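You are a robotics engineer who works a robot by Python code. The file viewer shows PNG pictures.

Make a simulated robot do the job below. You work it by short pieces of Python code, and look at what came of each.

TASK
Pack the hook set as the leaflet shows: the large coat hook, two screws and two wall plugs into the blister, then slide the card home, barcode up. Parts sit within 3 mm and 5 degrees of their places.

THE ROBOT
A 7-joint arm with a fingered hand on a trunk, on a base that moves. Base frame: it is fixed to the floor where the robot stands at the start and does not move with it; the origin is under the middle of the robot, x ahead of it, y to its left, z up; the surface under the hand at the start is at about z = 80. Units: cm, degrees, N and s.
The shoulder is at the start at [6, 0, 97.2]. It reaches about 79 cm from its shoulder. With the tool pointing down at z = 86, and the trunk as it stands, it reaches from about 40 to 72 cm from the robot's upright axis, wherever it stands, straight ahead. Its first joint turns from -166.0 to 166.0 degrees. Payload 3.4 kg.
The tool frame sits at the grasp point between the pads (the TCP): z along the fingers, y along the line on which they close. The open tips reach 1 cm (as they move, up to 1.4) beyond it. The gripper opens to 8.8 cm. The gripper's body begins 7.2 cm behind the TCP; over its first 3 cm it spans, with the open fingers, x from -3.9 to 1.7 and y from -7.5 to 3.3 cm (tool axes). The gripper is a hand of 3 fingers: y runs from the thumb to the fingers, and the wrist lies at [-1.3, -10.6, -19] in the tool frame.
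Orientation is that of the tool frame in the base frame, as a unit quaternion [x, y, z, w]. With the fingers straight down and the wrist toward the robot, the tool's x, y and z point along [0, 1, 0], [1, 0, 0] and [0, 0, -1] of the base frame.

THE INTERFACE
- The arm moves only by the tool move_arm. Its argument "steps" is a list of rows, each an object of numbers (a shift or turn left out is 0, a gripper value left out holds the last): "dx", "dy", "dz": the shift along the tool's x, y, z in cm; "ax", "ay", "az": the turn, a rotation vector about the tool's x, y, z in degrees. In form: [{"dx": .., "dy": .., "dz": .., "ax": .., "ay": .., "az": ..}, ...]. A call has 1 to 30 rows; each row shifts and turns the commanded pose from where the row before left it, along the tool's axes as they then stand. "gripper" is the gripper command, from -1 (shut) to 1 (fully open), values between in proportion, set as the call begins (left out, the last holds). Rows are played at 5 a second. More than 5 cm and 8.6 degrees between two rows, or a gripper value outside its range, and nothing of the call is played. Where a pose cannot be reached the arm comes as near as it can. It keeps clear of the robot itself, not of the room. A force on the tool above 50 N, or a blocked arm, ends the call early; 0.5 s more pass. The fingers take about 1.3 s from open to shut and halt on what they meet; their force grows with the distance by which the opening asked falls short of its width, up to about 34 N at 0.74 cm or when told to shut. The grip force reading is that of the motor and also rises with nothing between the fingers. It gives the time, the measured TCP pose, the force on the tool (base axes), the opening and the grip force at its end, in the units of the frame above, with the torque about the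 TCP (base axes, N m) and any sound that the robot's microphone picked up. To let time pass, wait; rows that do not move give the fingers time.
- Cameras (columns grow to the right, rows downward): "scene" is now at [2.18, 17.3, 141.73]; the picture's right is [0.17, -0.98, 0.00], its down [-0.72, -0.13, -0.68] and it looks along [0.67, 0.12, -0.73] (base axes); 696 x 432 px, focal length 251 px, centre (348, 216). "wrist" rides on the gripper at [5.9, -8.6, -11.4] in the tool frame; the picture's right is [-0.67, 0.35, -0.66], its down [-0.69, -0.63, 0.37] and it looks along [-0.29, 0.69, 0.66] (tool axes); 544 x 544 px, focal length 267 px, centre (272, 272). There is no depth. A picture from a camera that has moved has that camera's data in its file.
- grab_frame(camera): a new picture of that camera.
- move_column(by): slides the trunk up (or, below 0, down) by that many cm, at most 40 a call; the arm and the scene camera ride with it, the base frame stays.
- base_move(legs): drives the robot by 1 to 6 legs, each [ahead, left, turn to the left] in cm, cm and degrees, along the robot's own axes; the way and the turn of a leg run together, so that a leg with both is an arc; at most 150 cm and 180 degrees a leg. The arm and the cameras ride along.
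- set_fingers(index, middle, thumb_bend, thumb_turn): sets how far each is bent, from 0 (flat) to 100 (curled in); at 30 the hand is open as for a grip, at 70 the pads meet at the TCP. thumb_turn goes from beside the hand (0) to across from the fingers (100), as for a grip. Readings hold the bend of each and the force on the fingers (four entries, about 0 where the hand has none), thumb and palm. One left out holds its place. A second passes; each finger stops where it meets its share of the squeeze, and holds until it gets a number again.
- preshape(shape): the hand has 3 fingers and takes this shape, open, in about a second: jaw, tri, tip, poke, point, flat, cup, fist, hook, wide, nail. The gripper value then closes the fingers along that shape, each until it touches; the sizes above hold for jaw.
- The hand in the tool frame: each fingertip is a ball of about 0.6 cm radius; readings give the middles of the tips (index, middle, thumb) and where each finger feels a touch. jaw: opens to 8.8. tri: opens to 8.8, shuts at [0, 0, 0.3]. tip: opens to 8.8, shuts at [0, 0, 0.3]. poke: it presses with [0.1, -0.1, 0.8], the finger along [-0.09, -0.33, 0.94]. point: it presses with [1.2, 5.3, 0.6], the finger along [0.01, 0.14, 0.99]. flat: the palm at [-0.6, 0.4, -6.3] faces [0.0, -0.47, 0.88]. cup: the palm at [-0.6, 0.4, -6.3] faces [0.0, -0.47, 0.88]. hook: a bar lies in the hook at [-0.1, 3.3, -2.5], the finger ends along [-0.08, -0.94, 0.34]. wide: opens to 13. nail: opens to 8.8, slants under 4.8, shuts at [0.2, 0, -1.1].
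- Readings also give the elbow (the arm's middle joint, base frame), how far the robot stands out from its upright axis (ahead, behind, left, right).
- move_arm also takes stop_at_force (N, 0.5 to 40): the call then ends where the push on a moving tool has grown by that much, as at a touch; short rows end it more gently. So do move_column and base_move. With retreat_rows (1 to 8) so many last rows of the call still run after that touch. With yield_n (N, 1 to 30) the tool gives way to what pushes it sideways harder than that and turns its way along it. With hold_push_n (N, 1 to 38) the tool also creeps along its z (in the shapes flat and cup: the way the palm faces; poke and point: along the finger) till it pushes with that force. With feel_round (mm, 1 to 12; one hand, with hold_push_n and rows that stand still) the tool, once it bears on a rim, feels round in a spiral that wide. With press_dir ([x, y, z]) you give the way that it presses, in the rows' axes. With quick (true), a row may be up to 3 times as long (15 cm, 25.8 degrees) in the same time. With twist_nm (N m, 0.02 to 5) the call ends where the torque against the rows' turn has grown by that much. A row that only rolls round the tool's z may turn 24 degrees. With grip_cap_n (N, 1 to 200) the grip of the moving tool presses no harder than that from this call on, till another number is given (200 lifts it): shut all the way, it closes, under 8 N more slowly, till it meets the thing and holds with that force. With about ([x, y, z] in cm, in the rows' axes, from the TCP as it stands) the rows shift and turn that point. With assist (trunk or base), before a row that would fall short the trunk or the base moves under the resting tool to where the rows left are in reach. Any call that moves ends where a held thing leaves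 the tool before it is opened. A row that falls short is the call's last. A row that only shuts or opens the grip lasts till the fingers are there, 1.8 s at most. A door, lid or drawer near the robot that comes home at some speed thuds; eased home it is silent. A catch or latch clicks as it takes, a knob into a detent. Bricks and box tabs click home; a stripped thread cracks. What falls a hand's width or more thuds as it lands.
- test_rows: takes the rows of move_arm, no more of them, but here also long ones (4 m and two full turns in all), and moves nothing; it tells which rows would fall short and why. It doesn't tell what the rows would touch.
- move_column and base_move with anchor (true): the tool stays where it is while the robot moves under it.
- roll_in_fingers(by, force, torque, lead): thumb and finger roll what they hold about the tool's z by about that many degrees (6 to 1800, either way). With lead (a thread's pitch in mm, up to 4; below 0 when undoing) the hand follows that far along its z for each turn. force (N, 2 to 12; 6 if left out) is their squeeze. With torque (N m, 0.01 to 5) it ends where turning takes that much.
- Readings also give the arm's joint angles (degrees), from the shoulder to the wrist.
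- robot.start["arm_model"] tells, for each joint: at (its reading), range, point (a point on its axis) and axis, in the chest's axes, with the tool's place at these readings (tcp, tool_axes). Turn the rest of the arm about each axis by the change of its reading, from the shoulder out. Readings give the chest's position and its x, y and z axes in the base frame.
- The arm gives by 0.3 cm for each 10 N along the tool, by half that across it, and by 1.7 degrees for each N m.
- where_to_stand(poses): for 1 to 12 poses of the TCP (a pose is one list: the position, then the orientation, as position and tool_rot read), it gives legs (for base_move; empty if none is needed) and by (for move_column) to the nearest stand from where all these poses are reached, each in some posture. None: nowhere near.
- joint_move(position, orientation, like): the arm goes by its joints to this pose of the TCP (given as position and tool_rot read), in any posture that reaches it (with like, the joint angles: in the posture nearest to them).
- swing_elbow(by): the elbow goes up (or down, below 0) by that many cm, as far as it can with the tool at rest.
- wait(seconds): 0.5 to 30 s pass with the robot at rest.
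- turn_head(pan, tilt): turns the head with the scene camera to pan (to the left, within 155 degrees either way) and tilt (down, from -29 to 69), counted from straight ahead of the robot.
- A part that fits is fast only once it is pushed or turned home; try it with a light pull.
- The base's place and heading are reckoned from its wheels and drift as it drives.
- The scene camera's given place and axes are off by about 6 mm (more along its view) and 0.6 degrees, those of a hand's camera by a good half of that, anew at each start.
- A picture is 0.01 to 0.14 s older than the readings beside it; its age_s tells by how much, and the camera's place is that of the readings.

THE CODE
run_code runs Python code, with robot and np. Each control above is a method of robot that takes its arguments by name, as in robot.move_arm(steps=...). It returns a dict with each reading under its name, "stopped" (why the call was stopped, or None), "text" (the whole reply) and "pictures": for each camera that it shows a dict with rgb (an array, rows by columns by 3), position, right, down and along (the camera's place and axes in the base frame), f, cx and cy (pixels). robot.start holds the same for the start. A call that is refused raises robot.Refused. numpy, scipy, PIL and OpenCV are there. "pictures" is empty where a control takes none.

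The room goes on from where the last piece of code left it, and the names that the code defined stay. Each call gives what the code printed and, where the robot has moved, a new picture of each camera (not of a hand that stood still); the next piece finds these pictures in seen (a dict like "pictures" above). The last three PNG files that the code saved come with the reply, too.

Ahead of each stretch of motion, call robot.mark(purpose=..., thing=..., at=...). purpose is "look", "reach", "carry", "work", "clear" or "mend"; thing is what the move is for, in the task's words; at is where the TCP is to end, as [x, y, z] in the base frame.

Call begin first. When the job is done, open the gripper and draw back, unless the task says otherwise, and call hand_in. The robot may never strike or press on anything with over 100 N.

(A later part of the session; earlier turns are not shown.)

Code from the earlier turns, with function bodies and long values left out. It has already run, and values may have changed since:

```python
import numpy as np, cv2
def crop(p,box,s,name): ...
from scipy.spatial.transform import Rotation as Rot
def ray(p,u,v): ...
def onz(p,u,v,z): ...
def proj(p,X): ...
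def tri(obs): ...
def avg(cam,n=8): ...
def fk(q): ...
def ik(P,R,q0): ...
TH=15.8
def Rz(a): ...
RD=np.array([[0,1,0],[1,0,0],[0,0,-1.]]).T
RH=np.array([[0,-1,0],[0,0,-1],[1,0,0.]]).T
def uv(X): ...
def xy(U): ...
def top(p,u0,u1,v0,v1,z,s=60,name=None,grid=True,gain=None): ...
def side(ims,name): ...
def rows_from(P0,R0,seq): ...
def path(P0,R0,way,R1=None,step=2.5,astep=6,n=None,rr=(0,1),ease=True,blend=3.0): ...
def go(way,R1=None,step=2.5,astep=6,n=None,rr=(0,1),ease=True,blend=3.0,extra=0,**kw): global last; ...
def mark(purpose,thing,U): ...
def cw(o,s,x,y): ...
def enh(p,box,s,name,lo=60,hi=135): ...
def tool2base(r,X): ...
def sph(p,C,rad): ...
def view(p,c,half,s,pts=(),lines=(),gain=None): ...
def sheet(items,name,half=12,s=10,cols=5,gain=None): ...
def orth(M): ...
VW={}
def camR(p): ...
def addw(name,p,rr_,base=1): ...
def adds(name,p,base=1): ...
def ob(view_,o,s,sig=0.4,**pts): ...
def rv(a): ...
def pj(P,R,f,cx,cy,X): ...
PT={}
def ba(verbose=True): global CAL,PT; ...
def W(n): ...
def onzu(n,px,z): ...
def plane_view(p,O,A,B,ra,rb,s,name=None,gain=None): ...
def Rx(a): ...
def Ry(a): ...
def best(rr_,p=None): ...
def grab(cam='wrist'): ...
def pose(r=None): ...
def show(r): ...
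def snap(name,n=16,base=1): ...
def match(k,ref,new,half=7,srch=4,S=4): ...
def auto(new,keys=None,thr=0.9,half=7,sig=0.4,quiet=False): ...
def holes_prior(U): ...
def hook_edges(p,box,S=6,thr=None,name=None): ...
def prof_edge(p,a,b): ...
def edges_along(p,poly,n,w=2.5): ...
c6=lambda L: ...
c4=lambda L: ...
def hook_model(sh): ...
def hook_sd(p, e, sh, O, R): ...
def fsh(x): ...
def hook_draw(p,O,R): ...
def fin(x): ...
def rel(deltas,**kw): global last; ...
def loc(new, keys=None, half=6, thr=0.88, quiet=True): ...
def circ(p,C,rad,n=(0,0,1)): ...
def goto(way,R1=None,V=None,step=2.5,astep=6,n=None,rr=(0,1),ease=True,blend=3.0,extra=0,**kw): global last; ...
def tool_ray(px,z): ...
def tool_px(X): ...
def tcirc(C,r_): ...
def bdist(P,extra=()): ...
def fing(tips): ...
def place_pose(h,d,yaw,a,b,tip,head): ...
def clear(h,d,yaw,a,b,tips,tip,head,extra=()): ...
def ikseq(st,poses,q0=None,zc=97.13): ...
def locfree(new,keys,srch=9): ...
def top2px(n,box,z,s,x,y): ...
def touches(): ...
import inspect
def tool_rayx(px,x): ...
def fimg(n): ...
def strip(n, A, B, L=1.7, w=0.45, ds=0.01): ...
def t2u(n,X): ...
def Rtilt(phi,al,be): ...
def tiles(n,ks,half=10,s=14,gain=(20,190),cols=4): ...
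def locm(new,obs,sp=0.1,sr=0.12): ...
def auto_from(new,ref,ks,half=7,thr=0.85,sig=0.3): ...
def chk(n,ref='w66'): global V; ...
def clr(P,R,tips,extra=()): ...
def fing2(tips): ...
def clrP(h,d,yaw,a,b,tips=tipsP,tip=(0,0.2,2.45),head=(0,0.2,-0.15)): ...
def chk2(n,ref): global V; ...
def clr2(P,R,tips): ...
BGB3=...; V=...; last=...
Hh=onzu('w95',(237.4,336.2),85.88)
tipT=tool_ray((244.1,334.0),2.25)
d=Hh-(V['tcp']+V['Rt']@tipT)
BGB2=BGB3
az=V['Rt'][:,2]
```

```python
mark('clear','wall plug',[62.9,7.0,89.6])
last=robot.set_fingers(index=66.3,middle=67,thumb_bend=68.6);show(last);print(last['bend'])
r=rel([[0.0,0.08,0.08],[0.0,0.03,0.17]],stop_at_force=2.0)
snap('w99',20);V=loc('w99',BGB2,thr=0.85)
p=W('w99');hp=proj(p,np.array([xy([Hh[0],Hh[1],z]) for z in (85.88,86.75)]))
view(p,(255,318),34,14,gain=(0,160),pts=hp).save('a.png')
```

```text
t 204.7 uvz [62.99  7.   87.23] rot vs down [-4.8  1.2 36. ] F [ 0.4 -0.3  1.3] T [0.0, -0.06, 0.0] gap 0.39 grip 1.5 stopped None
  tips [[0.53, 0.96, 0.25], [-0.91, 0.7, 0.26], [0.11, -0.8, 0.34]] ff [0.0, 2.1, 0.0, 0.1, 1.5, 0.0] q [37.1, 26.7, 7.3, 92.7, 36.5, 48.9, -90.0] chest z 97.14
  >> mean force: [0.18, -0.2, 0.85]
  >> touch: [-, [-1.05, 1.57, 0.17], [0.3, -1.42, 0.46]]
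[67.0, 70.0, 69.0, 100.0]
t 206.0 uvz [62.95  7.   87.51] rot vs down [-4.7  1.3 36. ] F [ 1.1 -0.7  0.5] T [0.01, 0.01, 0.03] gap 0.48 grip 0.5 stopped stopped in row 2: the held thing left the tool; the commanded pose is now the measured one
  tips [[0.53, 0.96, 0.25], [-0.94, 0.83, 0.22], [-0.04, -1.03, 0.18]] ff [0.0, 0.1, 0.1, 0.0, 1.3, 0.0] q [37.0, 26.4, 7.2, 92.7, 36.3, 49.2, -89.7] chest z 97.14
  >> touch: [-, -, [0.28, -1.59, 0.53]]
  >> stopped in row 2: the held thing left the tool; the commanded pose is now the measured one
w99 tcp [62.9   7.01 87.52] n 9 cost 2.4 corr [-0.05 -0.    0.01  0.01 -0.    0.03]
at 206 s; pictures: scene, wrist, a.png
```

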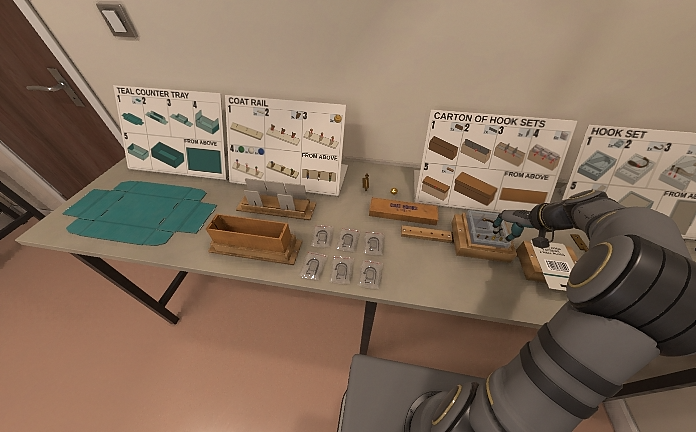

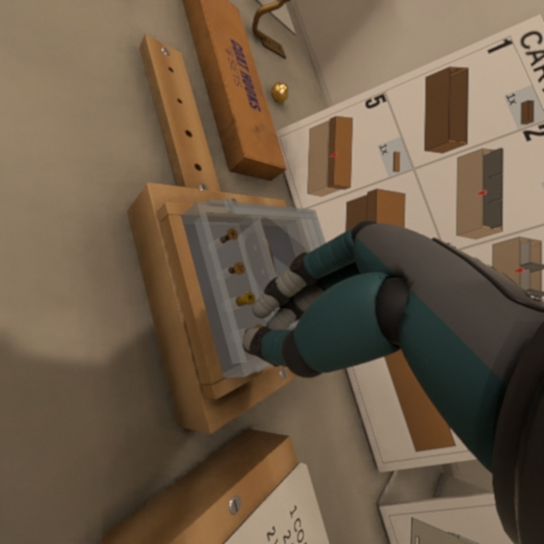

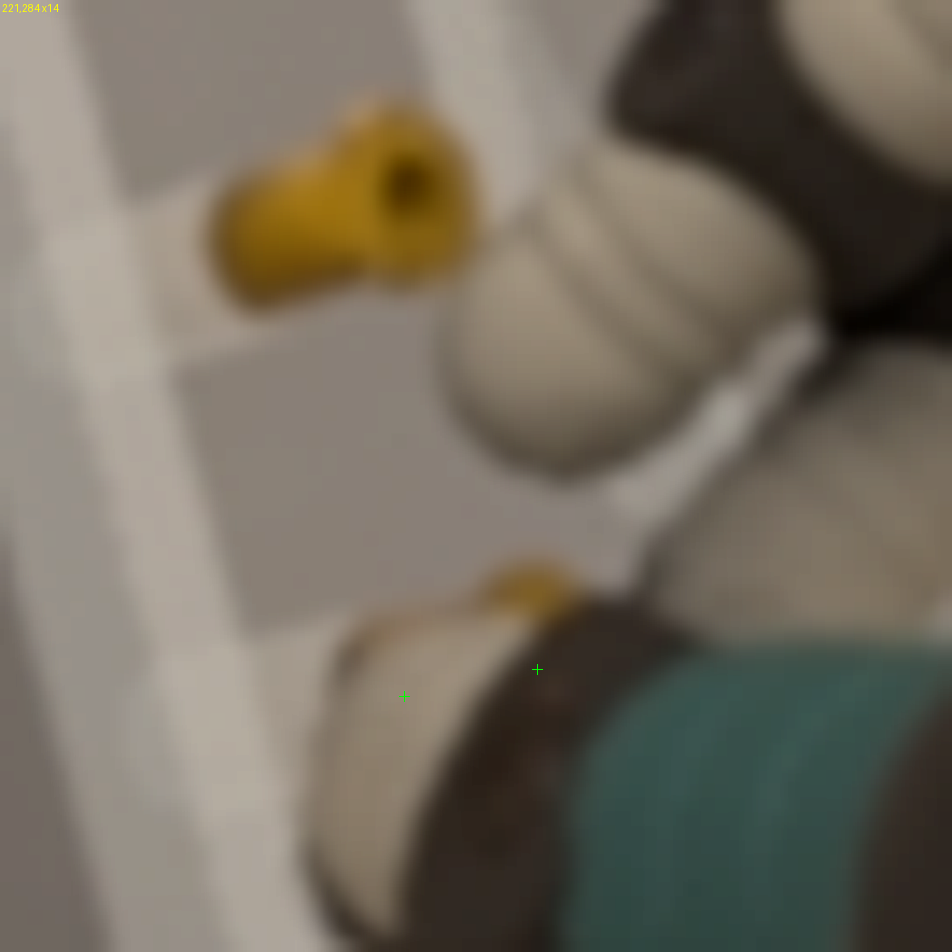

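```python
last=robot.set_fingers(thumb_bend=70.6,middle=68.5);show(last);print(last['bend'])
ff=last['finger forces']
if max(ff)<0.5:
    r=rel([[0,0.06,0.3],[0,0.05,0.55],[0,0.05,0.7],[0,0.0,0.6]],stop_at_force=2.5)
snap('w100',24);V=loc('w100',BGB2,thr=0.85)
p=W('w100');hp=proj(p,np.array([xy([PT[k][0],PT[k][1]-0.08,z]) for z in (85.88,86.85) for k in ('h1','h2','h3','h4')]))
view(p,(220,295),64,8,gain=(0,190),pts=hp).save('a.png')
```

```text
t 207.0 uvz [62.92  6.98 87.51] rot vs down [-4.7  1.3 36. ] F [ 0.5 -0.2 -0.5] T [-0.01, 0.01, 0.0] gap 0.38 grip 0.1 stopped None
  tips [[0.53, 0.96, 0.25], [-0.94, 0.83, 0.22], [-0.04, -0.88, 0.3]] ff [0.0, 0.0, 0.0, 0.0, 0.1, 0.1] q [37.1, 26.4, 7.2, 92.7, 36.4, 49.2, -89.7] chest z 97.14
  >> mean force: [0.41, -0.03, 0.45]
[67.0, 69.0, 69.0, 100.0]
t 208.5 uvz [62.93  7.23 89.71] rot vs down [-4.8  1.2 36. ] F [ 0.8 -0.   0.4] T [-0.02, -0.03, -0.01] gap 0.41 grip 0.1 stopped None
  tips [[0.53, 0.96, 0.25], [-0.94, 0.83, 0.22], [-0.04, -0.88, 0.3]] ff [0.0, 0.0, 0.1, 0.1, 0.1, 0.0] q [36.5, 24.3, 6.8, 91.4, 35.2, 51.9, -87.1] chest z 97.14
w100 tcp [62.91  7.24 89.71] n 10 cost 4.5 corr [-0.03  0.   -0.    0.    0.    0.01]
at 209 s; pictures: scene, wrist, a.png
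```

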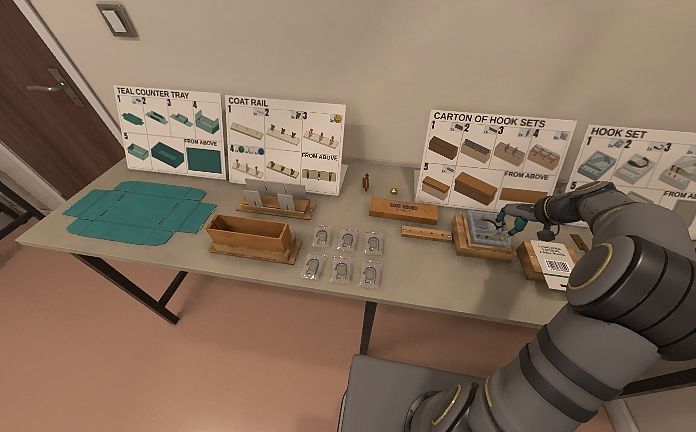

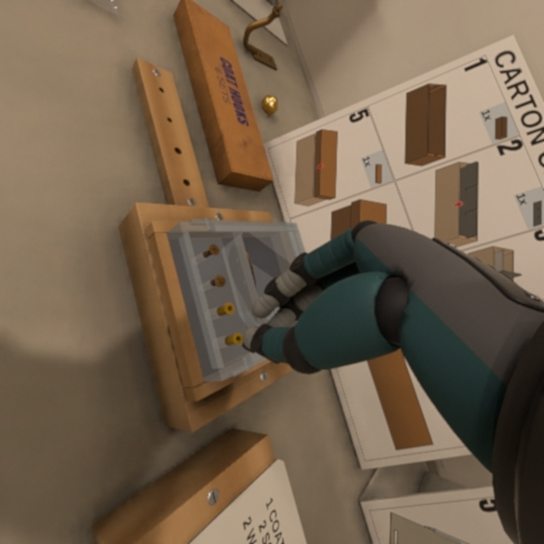

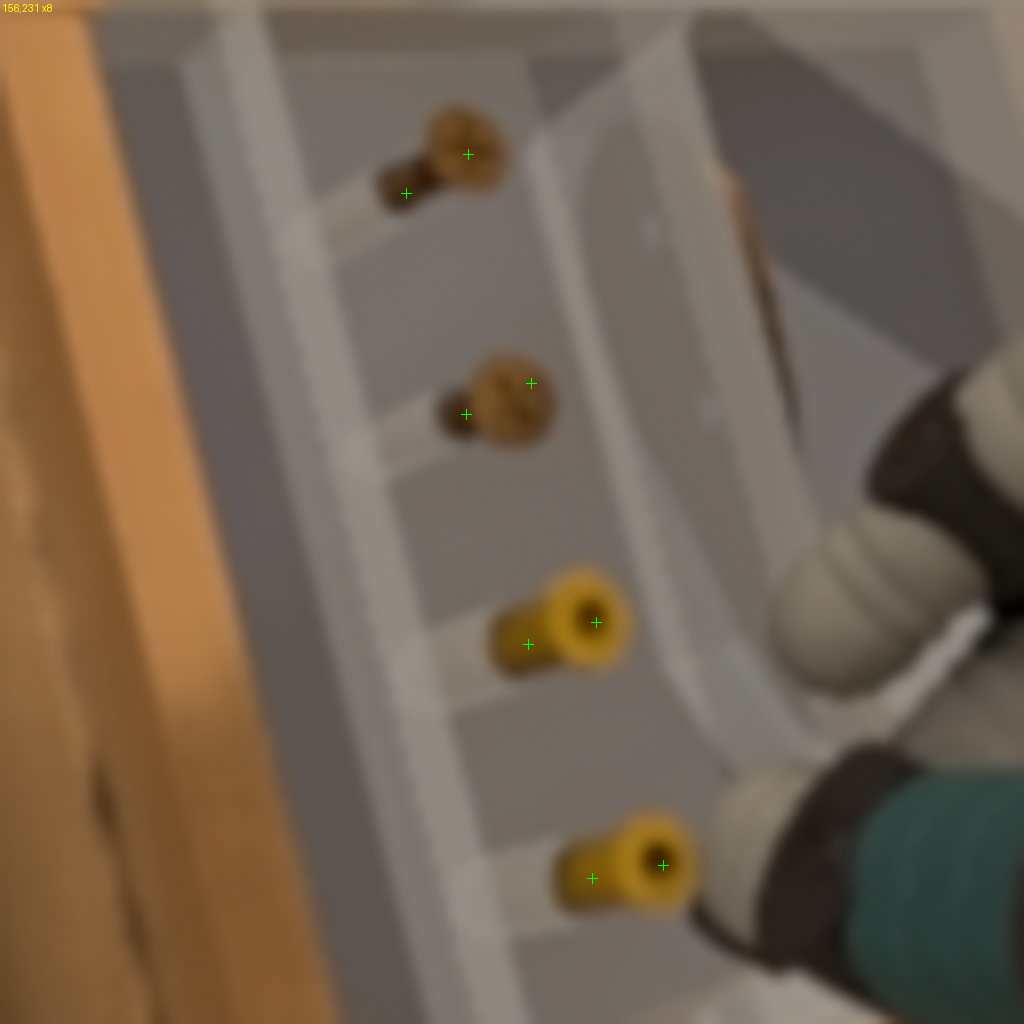

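```python
def tri(obs):
    A=np.zeros((3,3));b=np.zeros(3);rays=[]
    for n,px in obs.items():
        p=W(n);d=p['right']*(px[0]-272)/267.3+p['down']*(px[1]-272)/267.3+p['along'];d/=np.linalg.norm(d)
        M=np.eye(3)-np.outer(d,d);A+=M;b+=M@p['position']
    X=np.linalg.solve(A,b)
    return uv(X),{n:(np.array(px)-proj(W(n),np.array([X]))[0]).round(1).tolist() for n,px in obs.items()}
for k,o in dict(s1=dict(w88=(178.8,329.8),w82=(181.4,325.2),w95=(221.6,241.6)),s2=dict(w88=(213.15,337.15),w82=(216.8,332.9),w95=(228.1,274.4)),p1=dict(w88=(238.8,337.0),w95=(237.9,302.1))).items():
    X,e=tri(o);print(k,X.round(2),e)
print('h3',onzu('w82',(234.75,336.7),85.88).round(2),'h4',onzu('w95',(237.4,336.2),85.88).round(2),'h2',onzu('w62',(227.9,335.0),85.88).round(2))
for k,px,z in (('s1',(214.25,249.6),86.85),('s2',(220.1,281.1),86.85),('p1',(229.5,308.25),86.8),('p2',(238.1,338.9),86.8)): print(k,onzu('w100',px,z).round(2))
top(W('w100'),61,65.5,5,14.5,85.88,s=110,name='a.png',gain=(0,190))
top(W('w88'),61,65.5,5,14.5,85.88,s=110,name='b.png',gain=(0,190))
```

```text
s1 [63.21 12.68 86.77] {'w88': [-0.0, -0.2], 'w82': [0.4, -0.2], 'w95': [-0.4, -0.1]}
s2 [63.04 10.53 86.73] {'w88': [-0.2, 0.1], 'w82': [0.3, -0.2], 'w95': [-0.1, -0.0]}
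p1 [63.22  8.72 86.71] {'w88': [0.0, -0.0], 'w95': [-0.0, -0.0]}
h3 [63.17  8.73 85.88] h4 [63.13  6.69 85.88] h2 [63.13 10.75 85.88]
s1 [63.12 12.7  86.85]
s2 [62.92 10.57 86.85]
p1 [63.12  8.75 86.8 ]
p2 [63.15  6.75 86.8 ]
at 209 s; pictures: a.png, b.png
```

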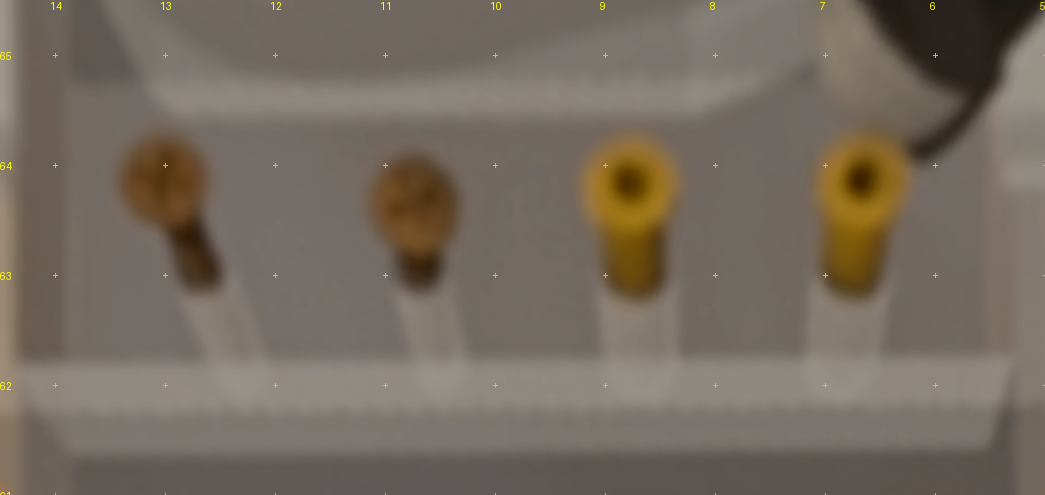

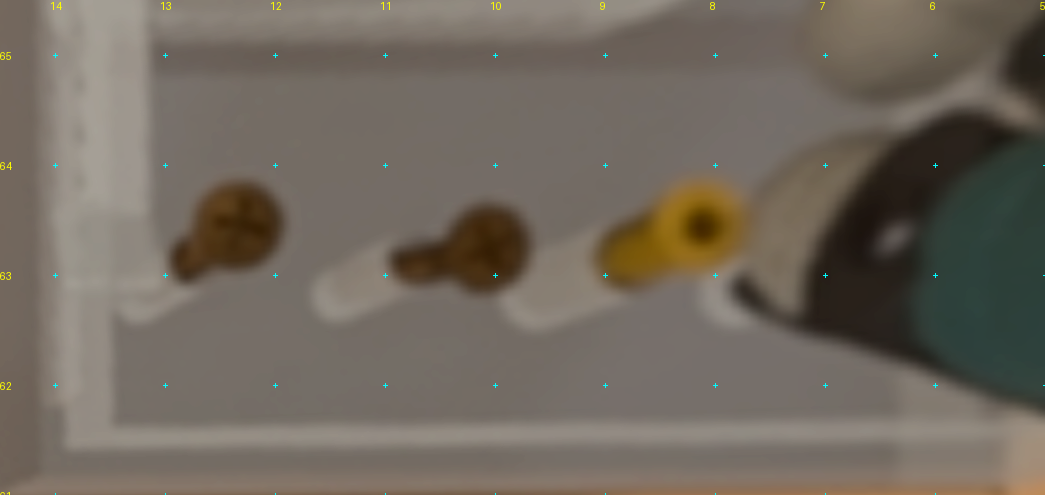

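```python
mark('mend','screw',[62.3,9.9,87.3])
last=robot.preshape(shape='poke');show(last);print(last['text'])
tb=np.array(last['fingertips'][0]);R5=Rz(-45)@RD
B0=np.array([63.0-0.78,10.57-0.74,88.3])
P5=B0-R5@tb;print(P5)
r=goto([[62.5,8.8,89.6],P5],R5,V=V,astep=6,rr=(0,0.9),blend=1)
snap('w101',24)
BGB4=['red','d1','d2','d3','d4','cr','d5','hoSR','hoFR','jigSL','jigFL']
V=loc('w101',BGB4,thr=0.85)
p=W('w101');hp=proj(p,np.array([xy([63.2,v,86.75]) for v in (12.7,10.72,8.73,6.74)]))
view(p,(250,315),50,10,gain=(0,190),pts=np.r_[hp,tool_px(np.array(last['fingertips']))]).save('a.png')
print('ball',V['tcp']+V['Rt']@np.array(last['fingertips'][0]))
```

```text
t 210.1 uvz [62.94  7.21 89.7 ] rot vs down [-4.7  1.2 36. ] F [ 1.4 -1.   0. ] T [0.04, 0.02, -0.03] gap 0.01 grip 0.0 stopped None
  tips [[0.13, 0.49, 0.43], [-0.69, -0.33, -3.84], [1.03, 0.18, -3.18]] ff [0.0, 0.0, 0.1, 0.0, 0.1, 0.0] q [36.5, 24.4, 6.8, 91.3, 35.2, 51.9, -87.1] chest z 97.14
clock: 210.1
position: [58.56, 24.15, 89.69]
tool_rot: [0.327, 0.944, -0.033, 0.026]
wrist_force: [1.6, -0.6, 0.0]
torque: [0.04, 0.02, -0.03]
finger_gap: 0.01
grasp_force: 0.0
shape: poke
bend: [66.0, 92.0, 100.0, 91.0]
finger forces: [0.0, 0.0, 0.1, 0.0, 0.1, 0.0]
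fingertips: [[0.13, 0.49, 0.43], [-0.69, -0.33, -3.84], [1.03, 0.18, -3.18]]
joint angles: [36.5, 24.4, 6.8, 91.3, 35.2, 51.9, -87.1]
elbow: [23.97, 23.32, 119.38]
trunk travel left (down, up): [-44.5, 14.5]
robot x, y, heading: [4.9, 26.03, 16.0]
stands out: [54.9, 27.7, 25.4, 28.0]
chest position: [4.87, 26.11, 97.14]
chest axes: [[0.9615, 0.2749, 0.0002], [-0.2749, 0.9615, -0.0002], [-0.0003, 0.0001, 1.0]]
head pan, tilt: [10.0, 47.1]
[61.7815938  10.08455844 88.73      ]
t 213.8 uvz [61.84 10.1  88.77] rot vs down [ -0.2  -0.2 -45. ] F [-0.3  0.3  0.3] T [-0.01, 0.0, 0.02] gap 0.01 grip 0.1 stopped None
  tips [[0.15, 0.09, 0.34], [-0.71, -0.33, -3.95], [0.49, -0.18, -3.47]] ff [0.0, 0.1, 0.1, 0.0, 0.0, 0.0] q [-19.6, 13.4, -33.9, 112.2, -27.1, 27.6, 54.6] chest z 97.14
w101 tcp [61.84 10.07 88.77] n 7 cost 2.8 corr [ 0.02 -0.03  0.    0.01  0.01 -0.02]
ball [62.01507987 10.11063679 88.4350277 ]
at 214 s; pictures: scene, wrist, a.png
```

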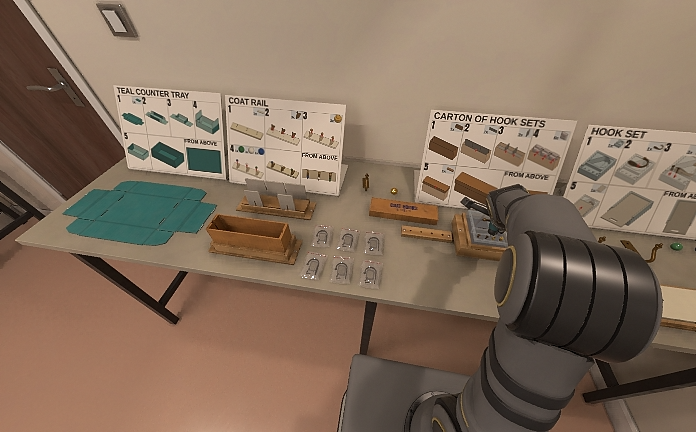

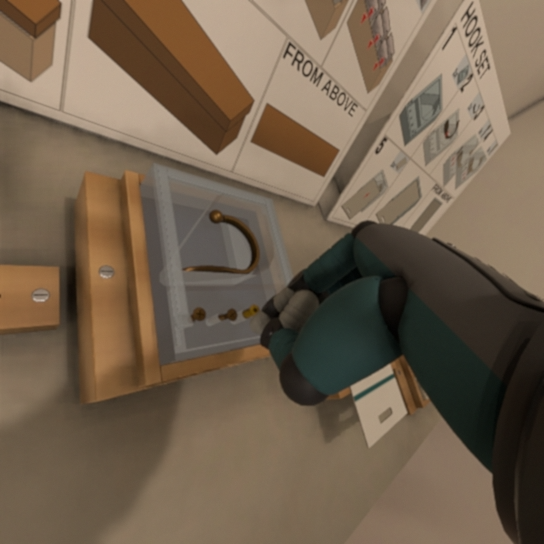

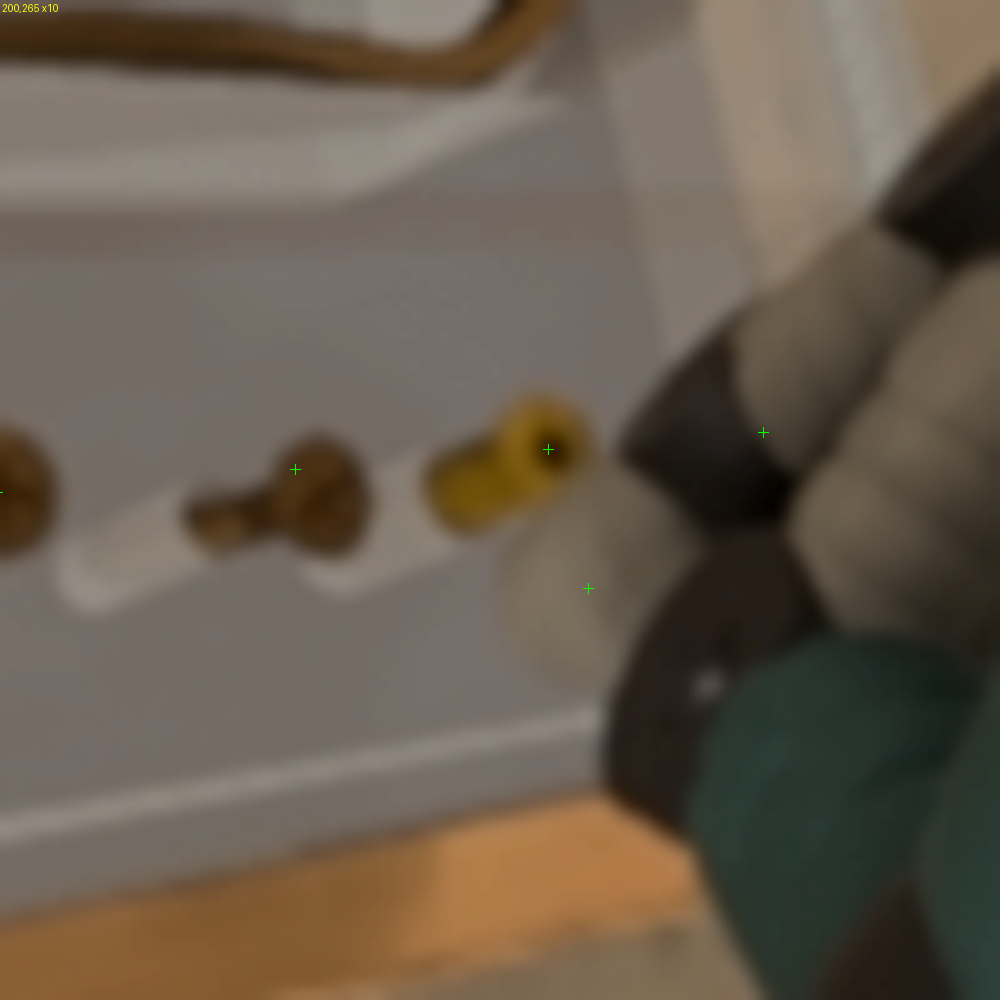

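```python
tb=np.array([0.15,0.09,0.33])
P5=np.array([62.16,9.88,87.0])-R5@tb
r=goto([[P5[0],P5[1],88.3],P5],R5,V=V,n=6,blend=0.4,stop_at_force=1.8)
def chk3(n):
    global V
    snap(n,24);V=loc(n,BGB4,thr=0.85)
    p=W(n);hp=proj(p,np.array([xy([63.2,v,86.75]) for v in (12.7,10.72,8.73,6.74)]))
    view(p,(242,312),40,12,gain=(0,190),pts=np.r_[hp,tool_px(np.array([tb]))]).save('a.png')
    print('ball',V['tcp']+V['Rt']@tb,hp.round(1))
chk3('w102')
```

```text
t 215.5 uvz [62.    9.85 87.25] rot vs down [  0.3   0.2 -45. ] F [ 0.1 -1.3 -0.4] T [0.04, -0.02, -0.01] gap 0.01 grip 0.0 stopped None
  tips [[0.15, 0.09, 0.34], [-0.71, -0.33, -3.95], [0.49, -0.18, -3.47]] ff [0.1, 0.1, 0.0, 0.1, 0.0, 0.1] q [-18.0, 15.8, -33.2, 112.3, -25.4, 25.0, 53.7] chest z 97.14
w102 tcp [62.07  9.77 87.28] n 7 cost 4.3 corr [ 0.09 -0.06  0.04  0.02 -0.01 -0.02]
ball [62.2400882   9.81494923 86.95068334] [[209.1 311.5]
 [240.8 309.2]
 [267.2 307.2]
 [289.5 305.6]]
at 216 s; pictures: scene, wrist, a.png
```

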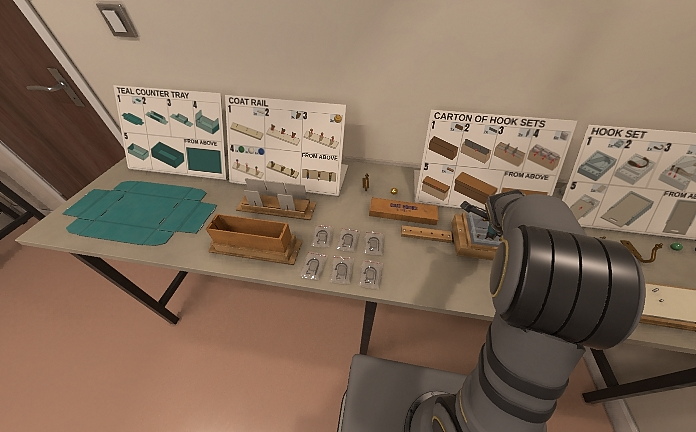

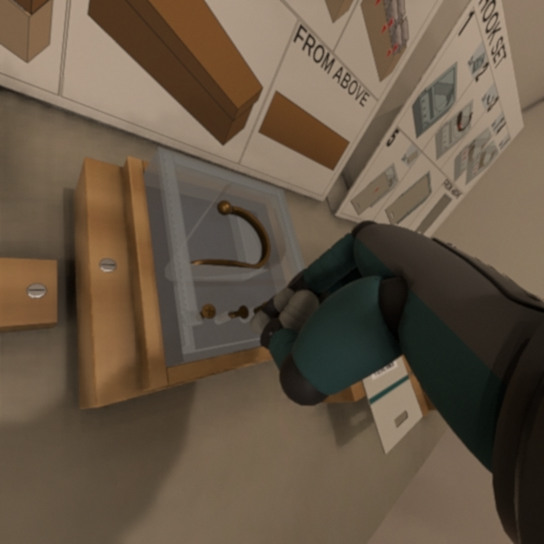

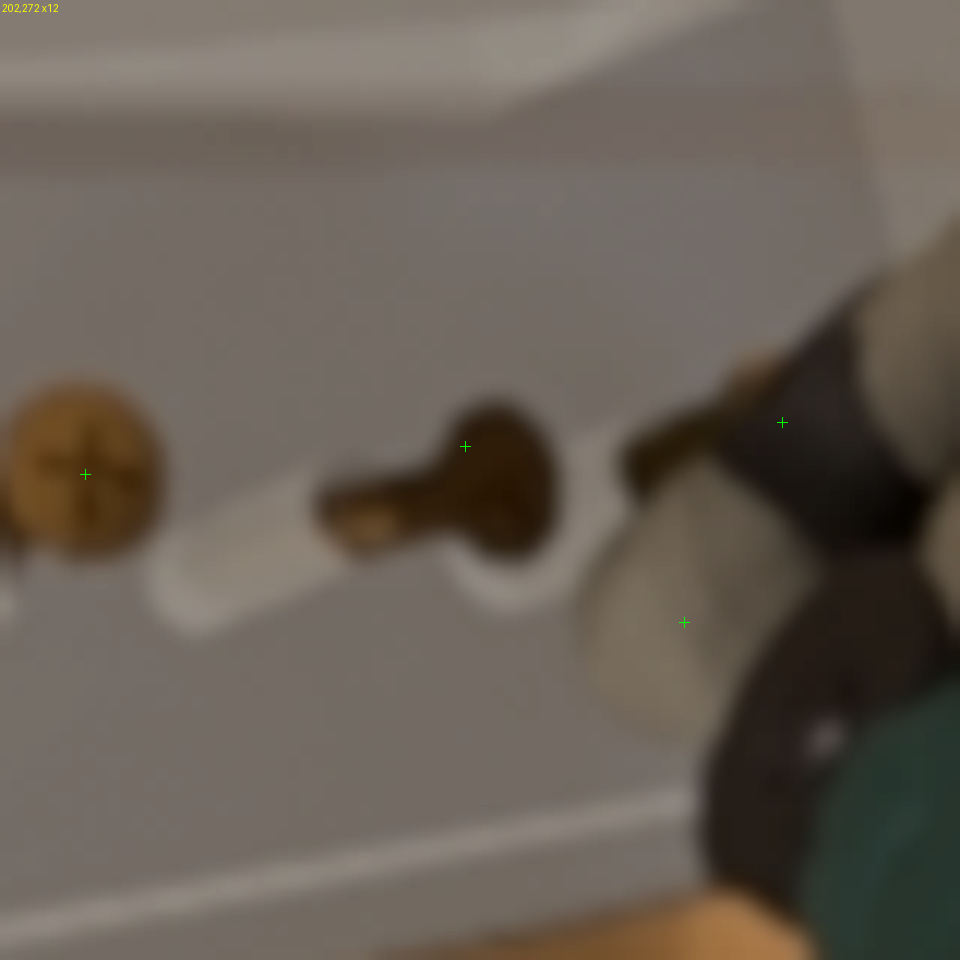

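```python
r=rel([[0.07,0.15,0],[0.09,0.11,0],[0.08,0.08,0]],stop_at_force=2.0)
chk3('w103')
```

```text
t 216.5 uvz [62.3  10.18 87.22] rot vs down [  0.3   0.2 -44.9] F [ 0.3  0.8 -0.1] T [0.0, -0.04, 0.01] gap 0.01 grip 0.0 stopped None
  tips [[0.15, 0.09, 0.34], [-0.71, -0.33, -3.95], [0.49, -0.18, -3.47]] ff [0.0, 0.0, 0.0, 0.0, 0.0, 0.0] q [-18.5, 16.2, -33.1, 111.9, -25.5, 25.3, 54.4] chest z 97.14
w103 tcp [62.32 10.13 87.23] n 7 cost 2.7 corr [ 0.04 -0.05  0.01  0.01  0.01 -0.03]
ball [62.48721406 10.17516715 86.89525528] [[216.7 315.5]
 [247.4 312.8]
 [273.  310.6]
 [294.8 308.7]]
at 217 s; pictures: scene, wrist, a.png
```

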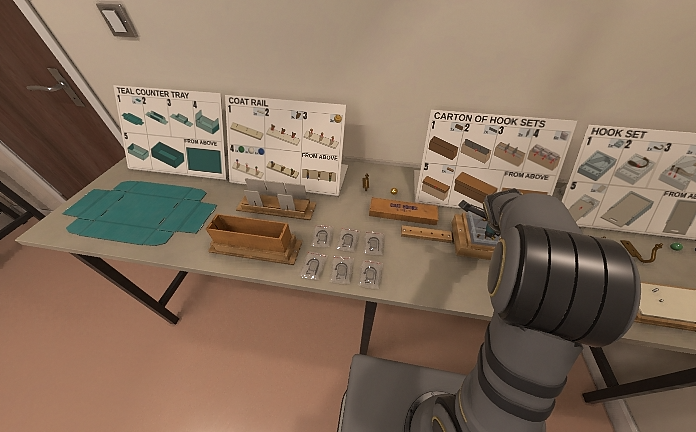

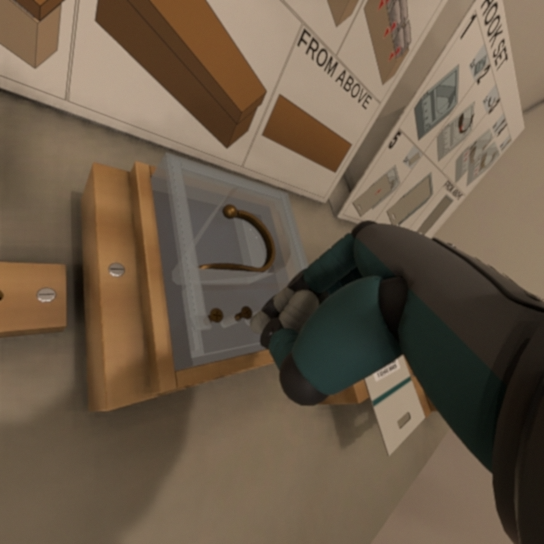

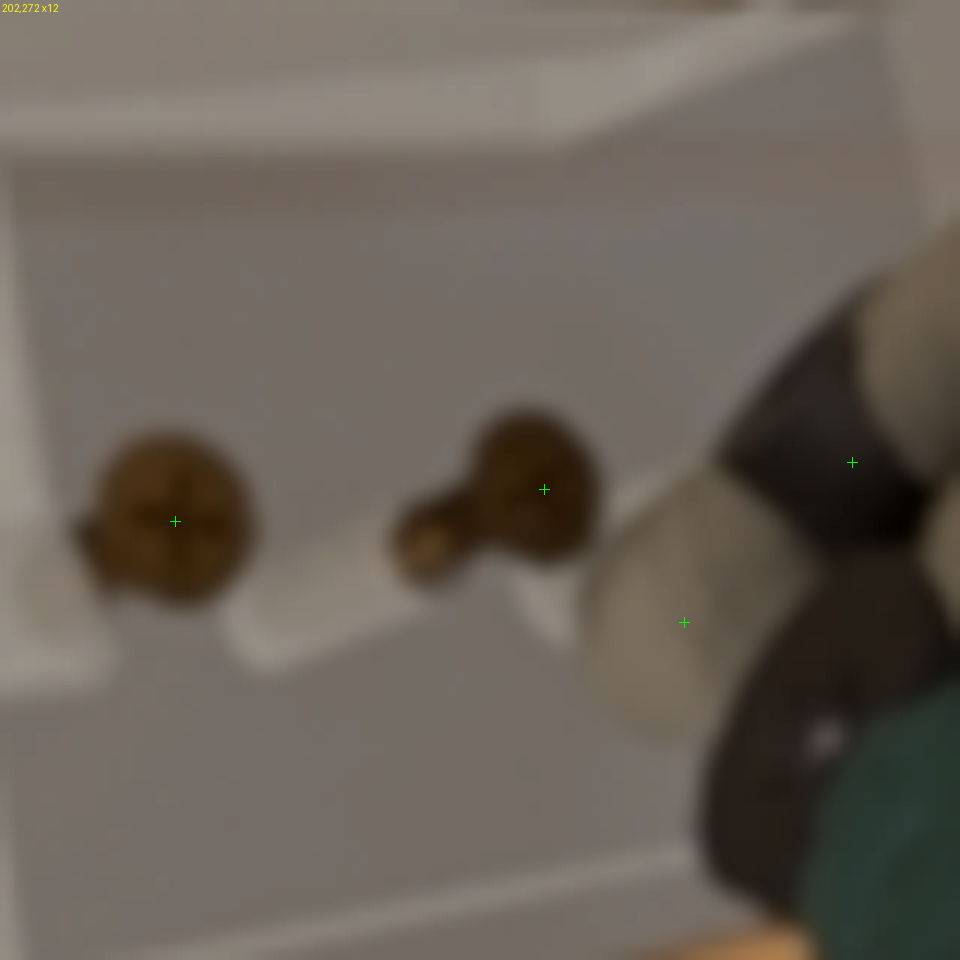

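```python
mark('clear','screw',[62.0,9.8,89.5])
r=rel([[-0.1,-0.12,0.1],[-0.06,-0.08,0.45],[0,0,0.8],[0,0,0.8]])
chk3('w104')
view(W('w104'),(235,315),48,10,gain=(0,190),pts=proj(W('w104'),np.array([xy([63.2,v,z]) for v in (12.7,10.72,8.73,6.74) for z in (85.88,86.75)]))).save('a.png')
```

```text
t 217.9 uvz [62.05  9.88 89.33] rot vs down [  0.3   0.1 -44.9] F [ 0.5 -0.5  0.3] T [0.02, -0.01, 0.01] gap 0.01 grip 0.0 stopped None
  tips [[0.15, 0.09, 0.34], [-0.71, -0.33, -3.95], [0.49, -0.18, -3.47]] ff [0.1, 0.0, 0.0, 0.1, 0.1, 0.0] q [-17.8, 13.3, -32.8, 110.8, -24.9, 28.5, 51.8] chest z 97.14
w104 tcp [62.11  9.77 89.36] n 8 cost 6.0 corr [ 0.09 -0.09  0.03 -0.01  0.   -0.  ]
ball [62.28327878  9.81534762 89.03064902] [[190.7 322.1]
 [221.2 319.1]
 [247.1 316.5]
 [269.3 314.3]]
at 218 s; pictures: scene, wrist, a.png
```

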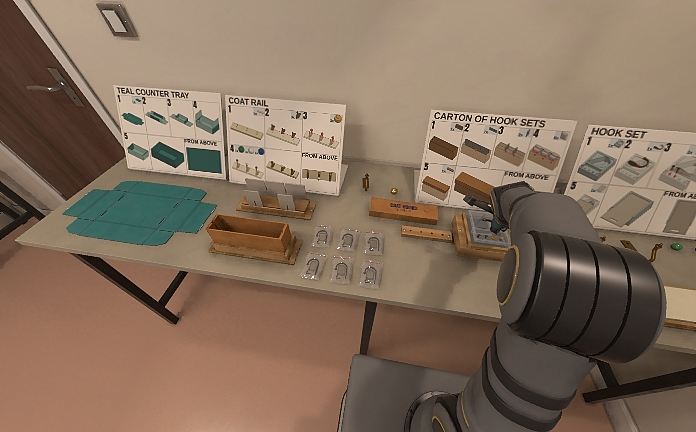

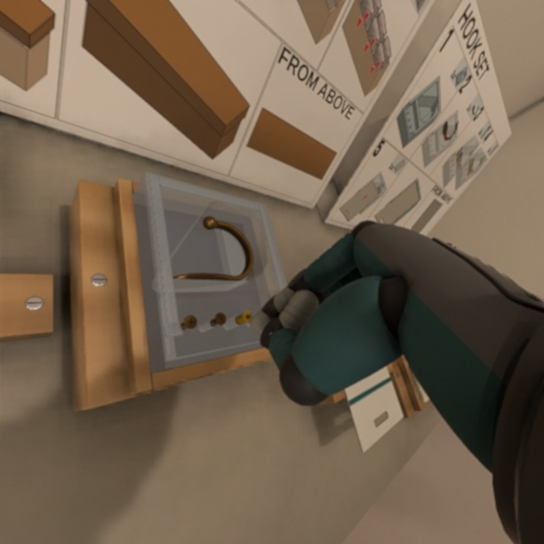

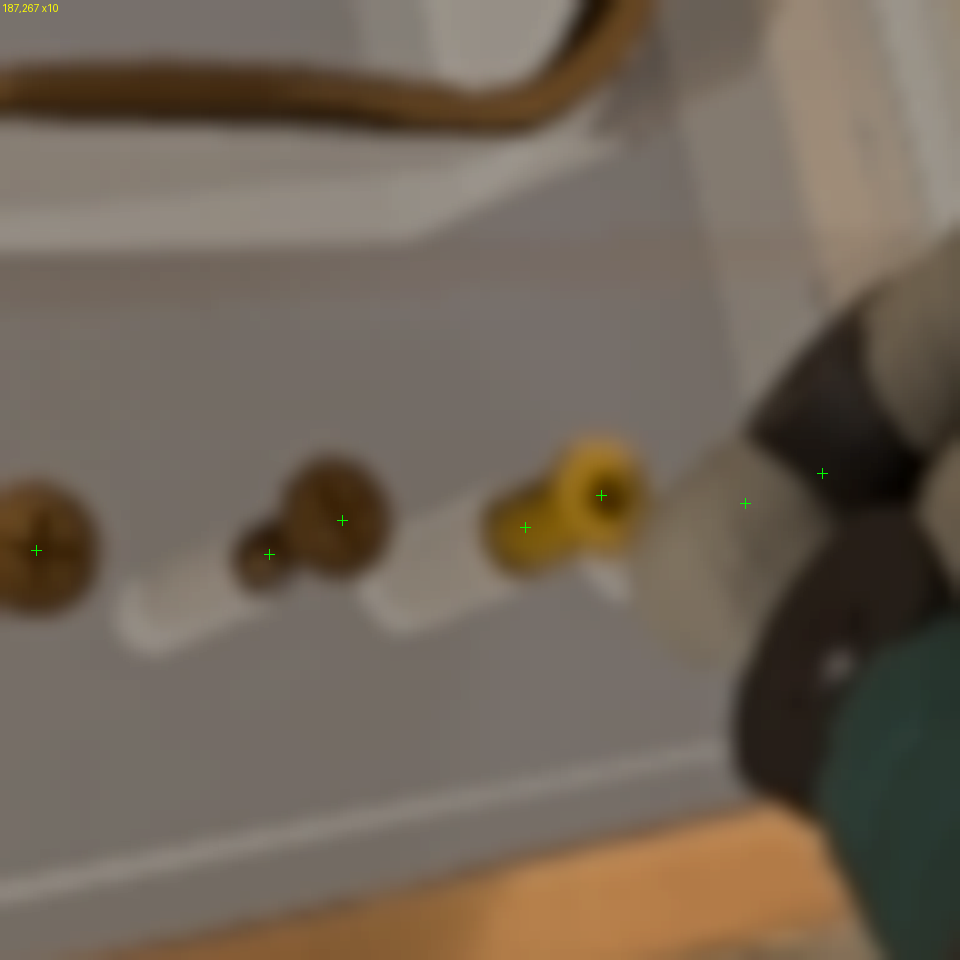

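```python
print({k:(VW[k]['kind'],VW[k]['base']) for k in VW if VW[k]['kind']!='w' or VW[k]['base']==0})
top(W('w88'),48,76,-16,18,84.7,s=30,name='a.png',gain=(0,220))
ps=avg('scene',16)
view(ps,(625,185),72,7).save('b.png')
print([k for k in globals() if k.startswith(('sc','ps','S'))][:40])
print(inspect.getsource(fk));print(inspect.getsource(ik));print(RH)
```

```text
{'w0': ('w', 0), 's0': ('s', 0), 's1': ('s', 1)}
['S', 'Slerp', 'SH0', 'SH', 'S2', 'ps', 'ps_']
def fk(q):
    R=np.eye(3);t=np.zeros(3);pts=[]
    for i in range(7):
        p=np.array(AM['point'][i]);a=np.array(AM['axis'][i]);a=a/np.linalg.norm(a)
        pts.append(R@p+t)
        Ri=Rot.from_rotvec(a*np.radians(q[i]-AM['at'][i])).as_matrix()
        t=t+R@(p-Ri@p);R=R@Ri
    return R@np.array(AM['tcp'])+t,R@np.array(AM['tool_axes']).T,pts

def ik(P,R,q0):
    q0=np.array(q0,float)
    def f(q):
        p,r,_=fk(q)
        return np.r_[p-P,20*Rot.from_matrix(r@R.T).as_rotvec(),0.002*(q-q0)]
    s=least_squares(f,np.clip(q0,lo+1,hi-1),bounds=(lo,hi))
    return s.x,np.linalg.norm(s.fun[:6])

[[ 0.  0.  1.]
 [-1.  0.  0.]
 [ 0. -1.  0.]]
at 218 s; pictures: a.png, b.png
```

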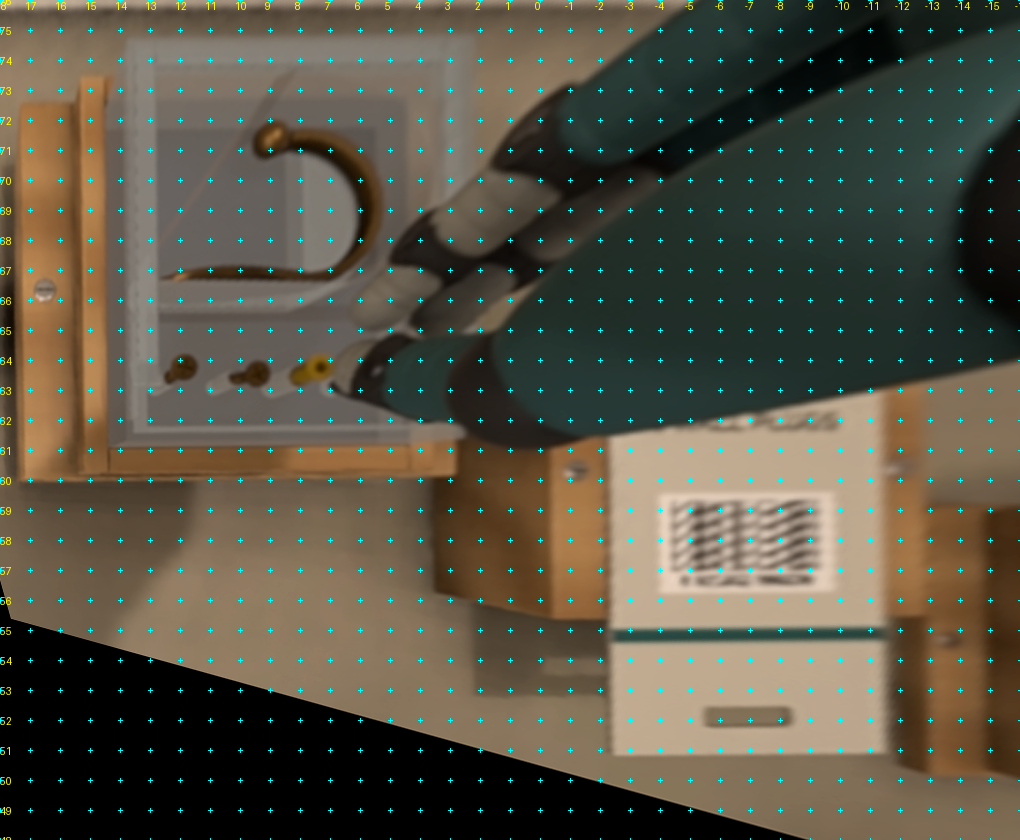

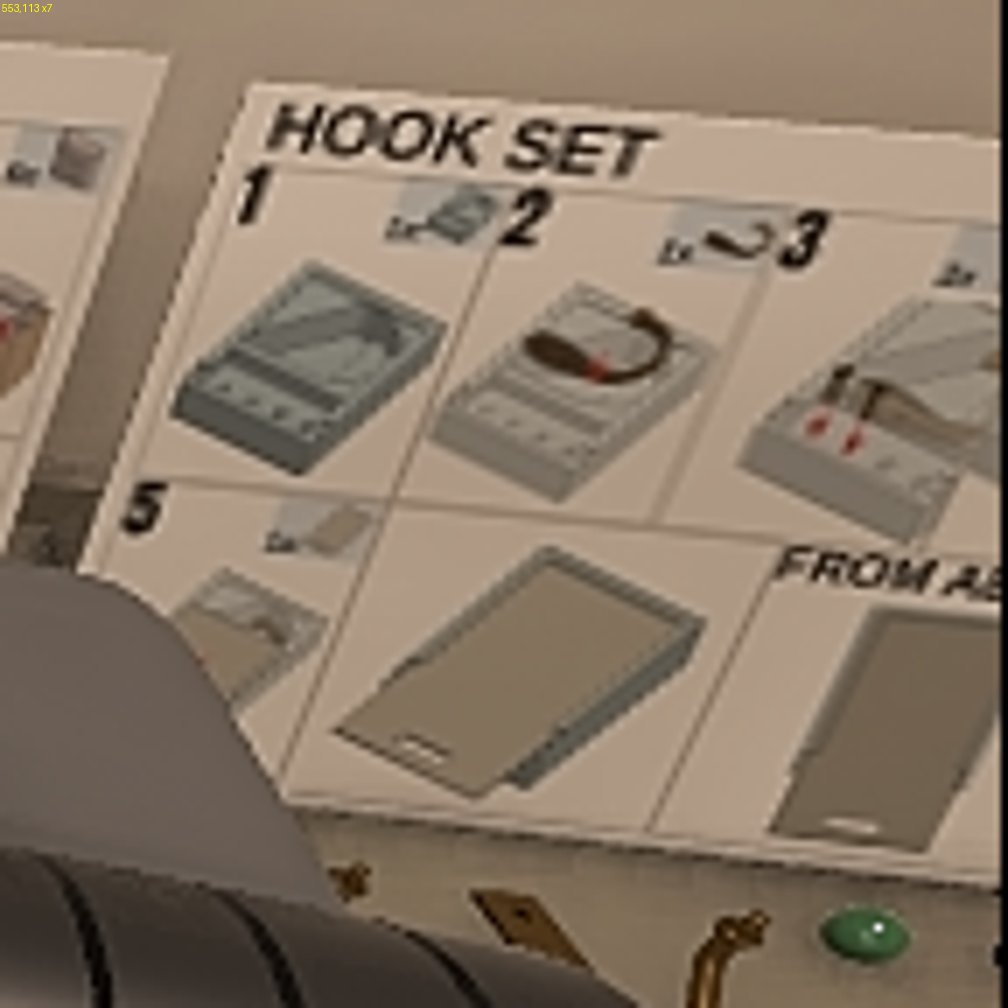

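```python
print(np.degrees(Rot.from_matrix(R5.T@RH).magnitude()))
for st in [(12,23.8),(2,23.8),(-4,23.8),(-8,23.8),(-2,14),(-8,14)]:
    dv=np.array([st[0]-12,st[1]-23.8,0])
    print(st)
    ikseq(st,[('now',V['tcp']+dv,R5),('pre',[47,-6.9,86],RH),('pick',[53.4,-6.9,84.7],RH),('start',[48.5,9.8,87.6],RH),('home',[59.3,9.8,87.3],RH)])
def q4(R): return Rot.from_matrix(Rz(TH)@R).as_quat().tolist()
poses=[list(map(float,xy(P)))+q4(RH) for P in ([47,-6.9,86],[53.4,-6.9,84.7],[48.5,9.8,87.6],[59.3,9.8,87.3])]
print(robot.where_to_stand(poses=poses)['text'])
```

```text
148.60028519008097
(12, 23.8)
  now        [-19.  13. -33. 111. -26.  29.  53.] 0.0 elbow [ 27.  25. 122.] wrist [ 54.  16. 108.]
  pre        [ 39.  21. -34. 129.  89.  60.  41.] 0.0 elbow [ 26.  15. 120.] wrist [28. -6. 97.]
  pick       [ 34.  27. -29. 123.  97.  54.  44.] 0.0 elbow [ 29.  14. 119.] wrist [34. -6. 95.]
  start      [107.  -4.  55. 147.  84.  45.  54.] 4.45 elbow [ 21.  23. 123.] wrist [ 32.   6. 100.]
  home       [ 93.  15.  64. 142. 136.  20.  13.] 0.0 elbow [ 21.  15. 122.] wrist [40. 11. 98.]
(2, 23.8)
  now        [-19.  13. -33. 111. -26.  29.  53.] 0.0 elbow [ 17.  25. 122.] wrist [ 44.  16. 108.]
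  pre        [ 39.  26. -18. 118.  94.  48.  49.] 0.0 elbow [ 19.  14. 119.] wrist [28. -6. 97.]
  pick       [ 35.  34. -15. 107.  98.  43.  54.] 0.0 elbow [ 22.  13. 117.] wrist [34. -6. 95.]
  start      [ 22.   5.  -8. 143. 123.  30.  34.] 0.0 elbow [ 13.  21. 123.] wrist [30. 11. 98.]
  home       [ 18.  22.  -3. 120. 125.  22.  41.] 0.0 elbow [ 20.  20. 120.] wrist [40. 11. 98.]
(-4, 23.8)
  now        [-19.  13. -33. 111. -26.  29.  53.] 0.0 elbow [ 11.  25. 122.] wrist [ 38.  16. 108.]
  pre        [ 39.  31. -11. 108.  94.  41.  55.] 0.0 elbow [ 14.  13. 118.] wrist [28. -6. 97.]
  pick       [35. 40. -9. 95. 93. 36. 62.] 0.0 elbow [ 18.  12. 115.] wrist [34. -6. 95.]
  start      [ 21.  14.  -4. 131. 126.  25.  36.] 0.0 elbow [ 11.  20. 122.] wrist [30. 11. 98.]
  home       [ 21.  31.   3. 105. 117.  15.  49.] 0.0 elbow [ 17.  18. 118.] wrist [40. 11. 98.]
(-8, 23.8)
  now        [-19.  13. -33. 111. -26.  29.  53.] 0.0 elbow [  7.  25. 122.] wrist [ 34.  16. 108.]
  pre        [ 39.  35.  -7. 100.  91.  37.  61.] 0.0 elbow [ 12.  12. 116.] wrist [28. -6. 97.]
  pick       [34. 46. -6. 85. 88. 33. 70.] 0.0 elbow [ 15.  12. 113.] wrist [34. -6. 95.]
  start      [ 20.  20.  -2. 122. 125.  22.  40.] 0.0 elbow [  9.  19. 120.] wrist [30. 11. 98.]
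  home       [ 24.  38.   9.  94. 102.  10.  63.] 0.0 elbow [ 15.  17. 116.] wrist [40. 11. 98.]
(-2, 14)
  now        [-19.  13. -33. 111. -26.  29.  53.] 0.0 elbow [ 13.  15. 122.] wrist [ 40.   7. 108.]
  pre        [ 24.  19. -16. 129. 112.  37.  42.] 0.0 elbow [ 14.   8. 121.] wrist [28. -6. 97.]
  pick       [ 21.  29. -13. 116. 115.  33.  46.] 0.0 elbow [ 18.   8. 118.] wrist [34. -6. 95.]
  start      [ -4.   6. -10. 142. 164.  22.  12.] 0.0 elbow [ 10.  14. 123.] wrist [30. 11. 98.]
  home       [ -0.  24.  -5. 116. 159.  14.  19.] 0.0 elbow [ 18.  14. 119.] wrist [40. 11. 98.]
(-8, 14)
  now        [-19.  13. -33. 111. -26.  29.  53.] 0.0 elbow [  7.  15. 122.] wrist [ 34.   7. 108.]
  pre        [ 26.  26.  -8. 117. 111.  30.  47.] 0.0 elbow [ 11.   7. 119.] wrist [28. -6. 97.]
  pick       [ 24.  36.  -6. 102. 109.  26.  54.] 0.0 elbow [ 15.   6. 116.] wrist [34. -6. 95.]
  start      [ -8.  17. -14. 128. 158.  18.  21.] 0.0 elbow [  9.  15. 121.] wrist [30. 11. 98.]
  home       [  2.  34.  -2.  99. 149.   8.  29.] 0.0 elbow [ 16.  13. 117.] wrist [40. 11. 98.]
legs: [[0.0, 7.5, 0.0]]
by: 0.0
at 218 s; pictures: scene, wrist
```

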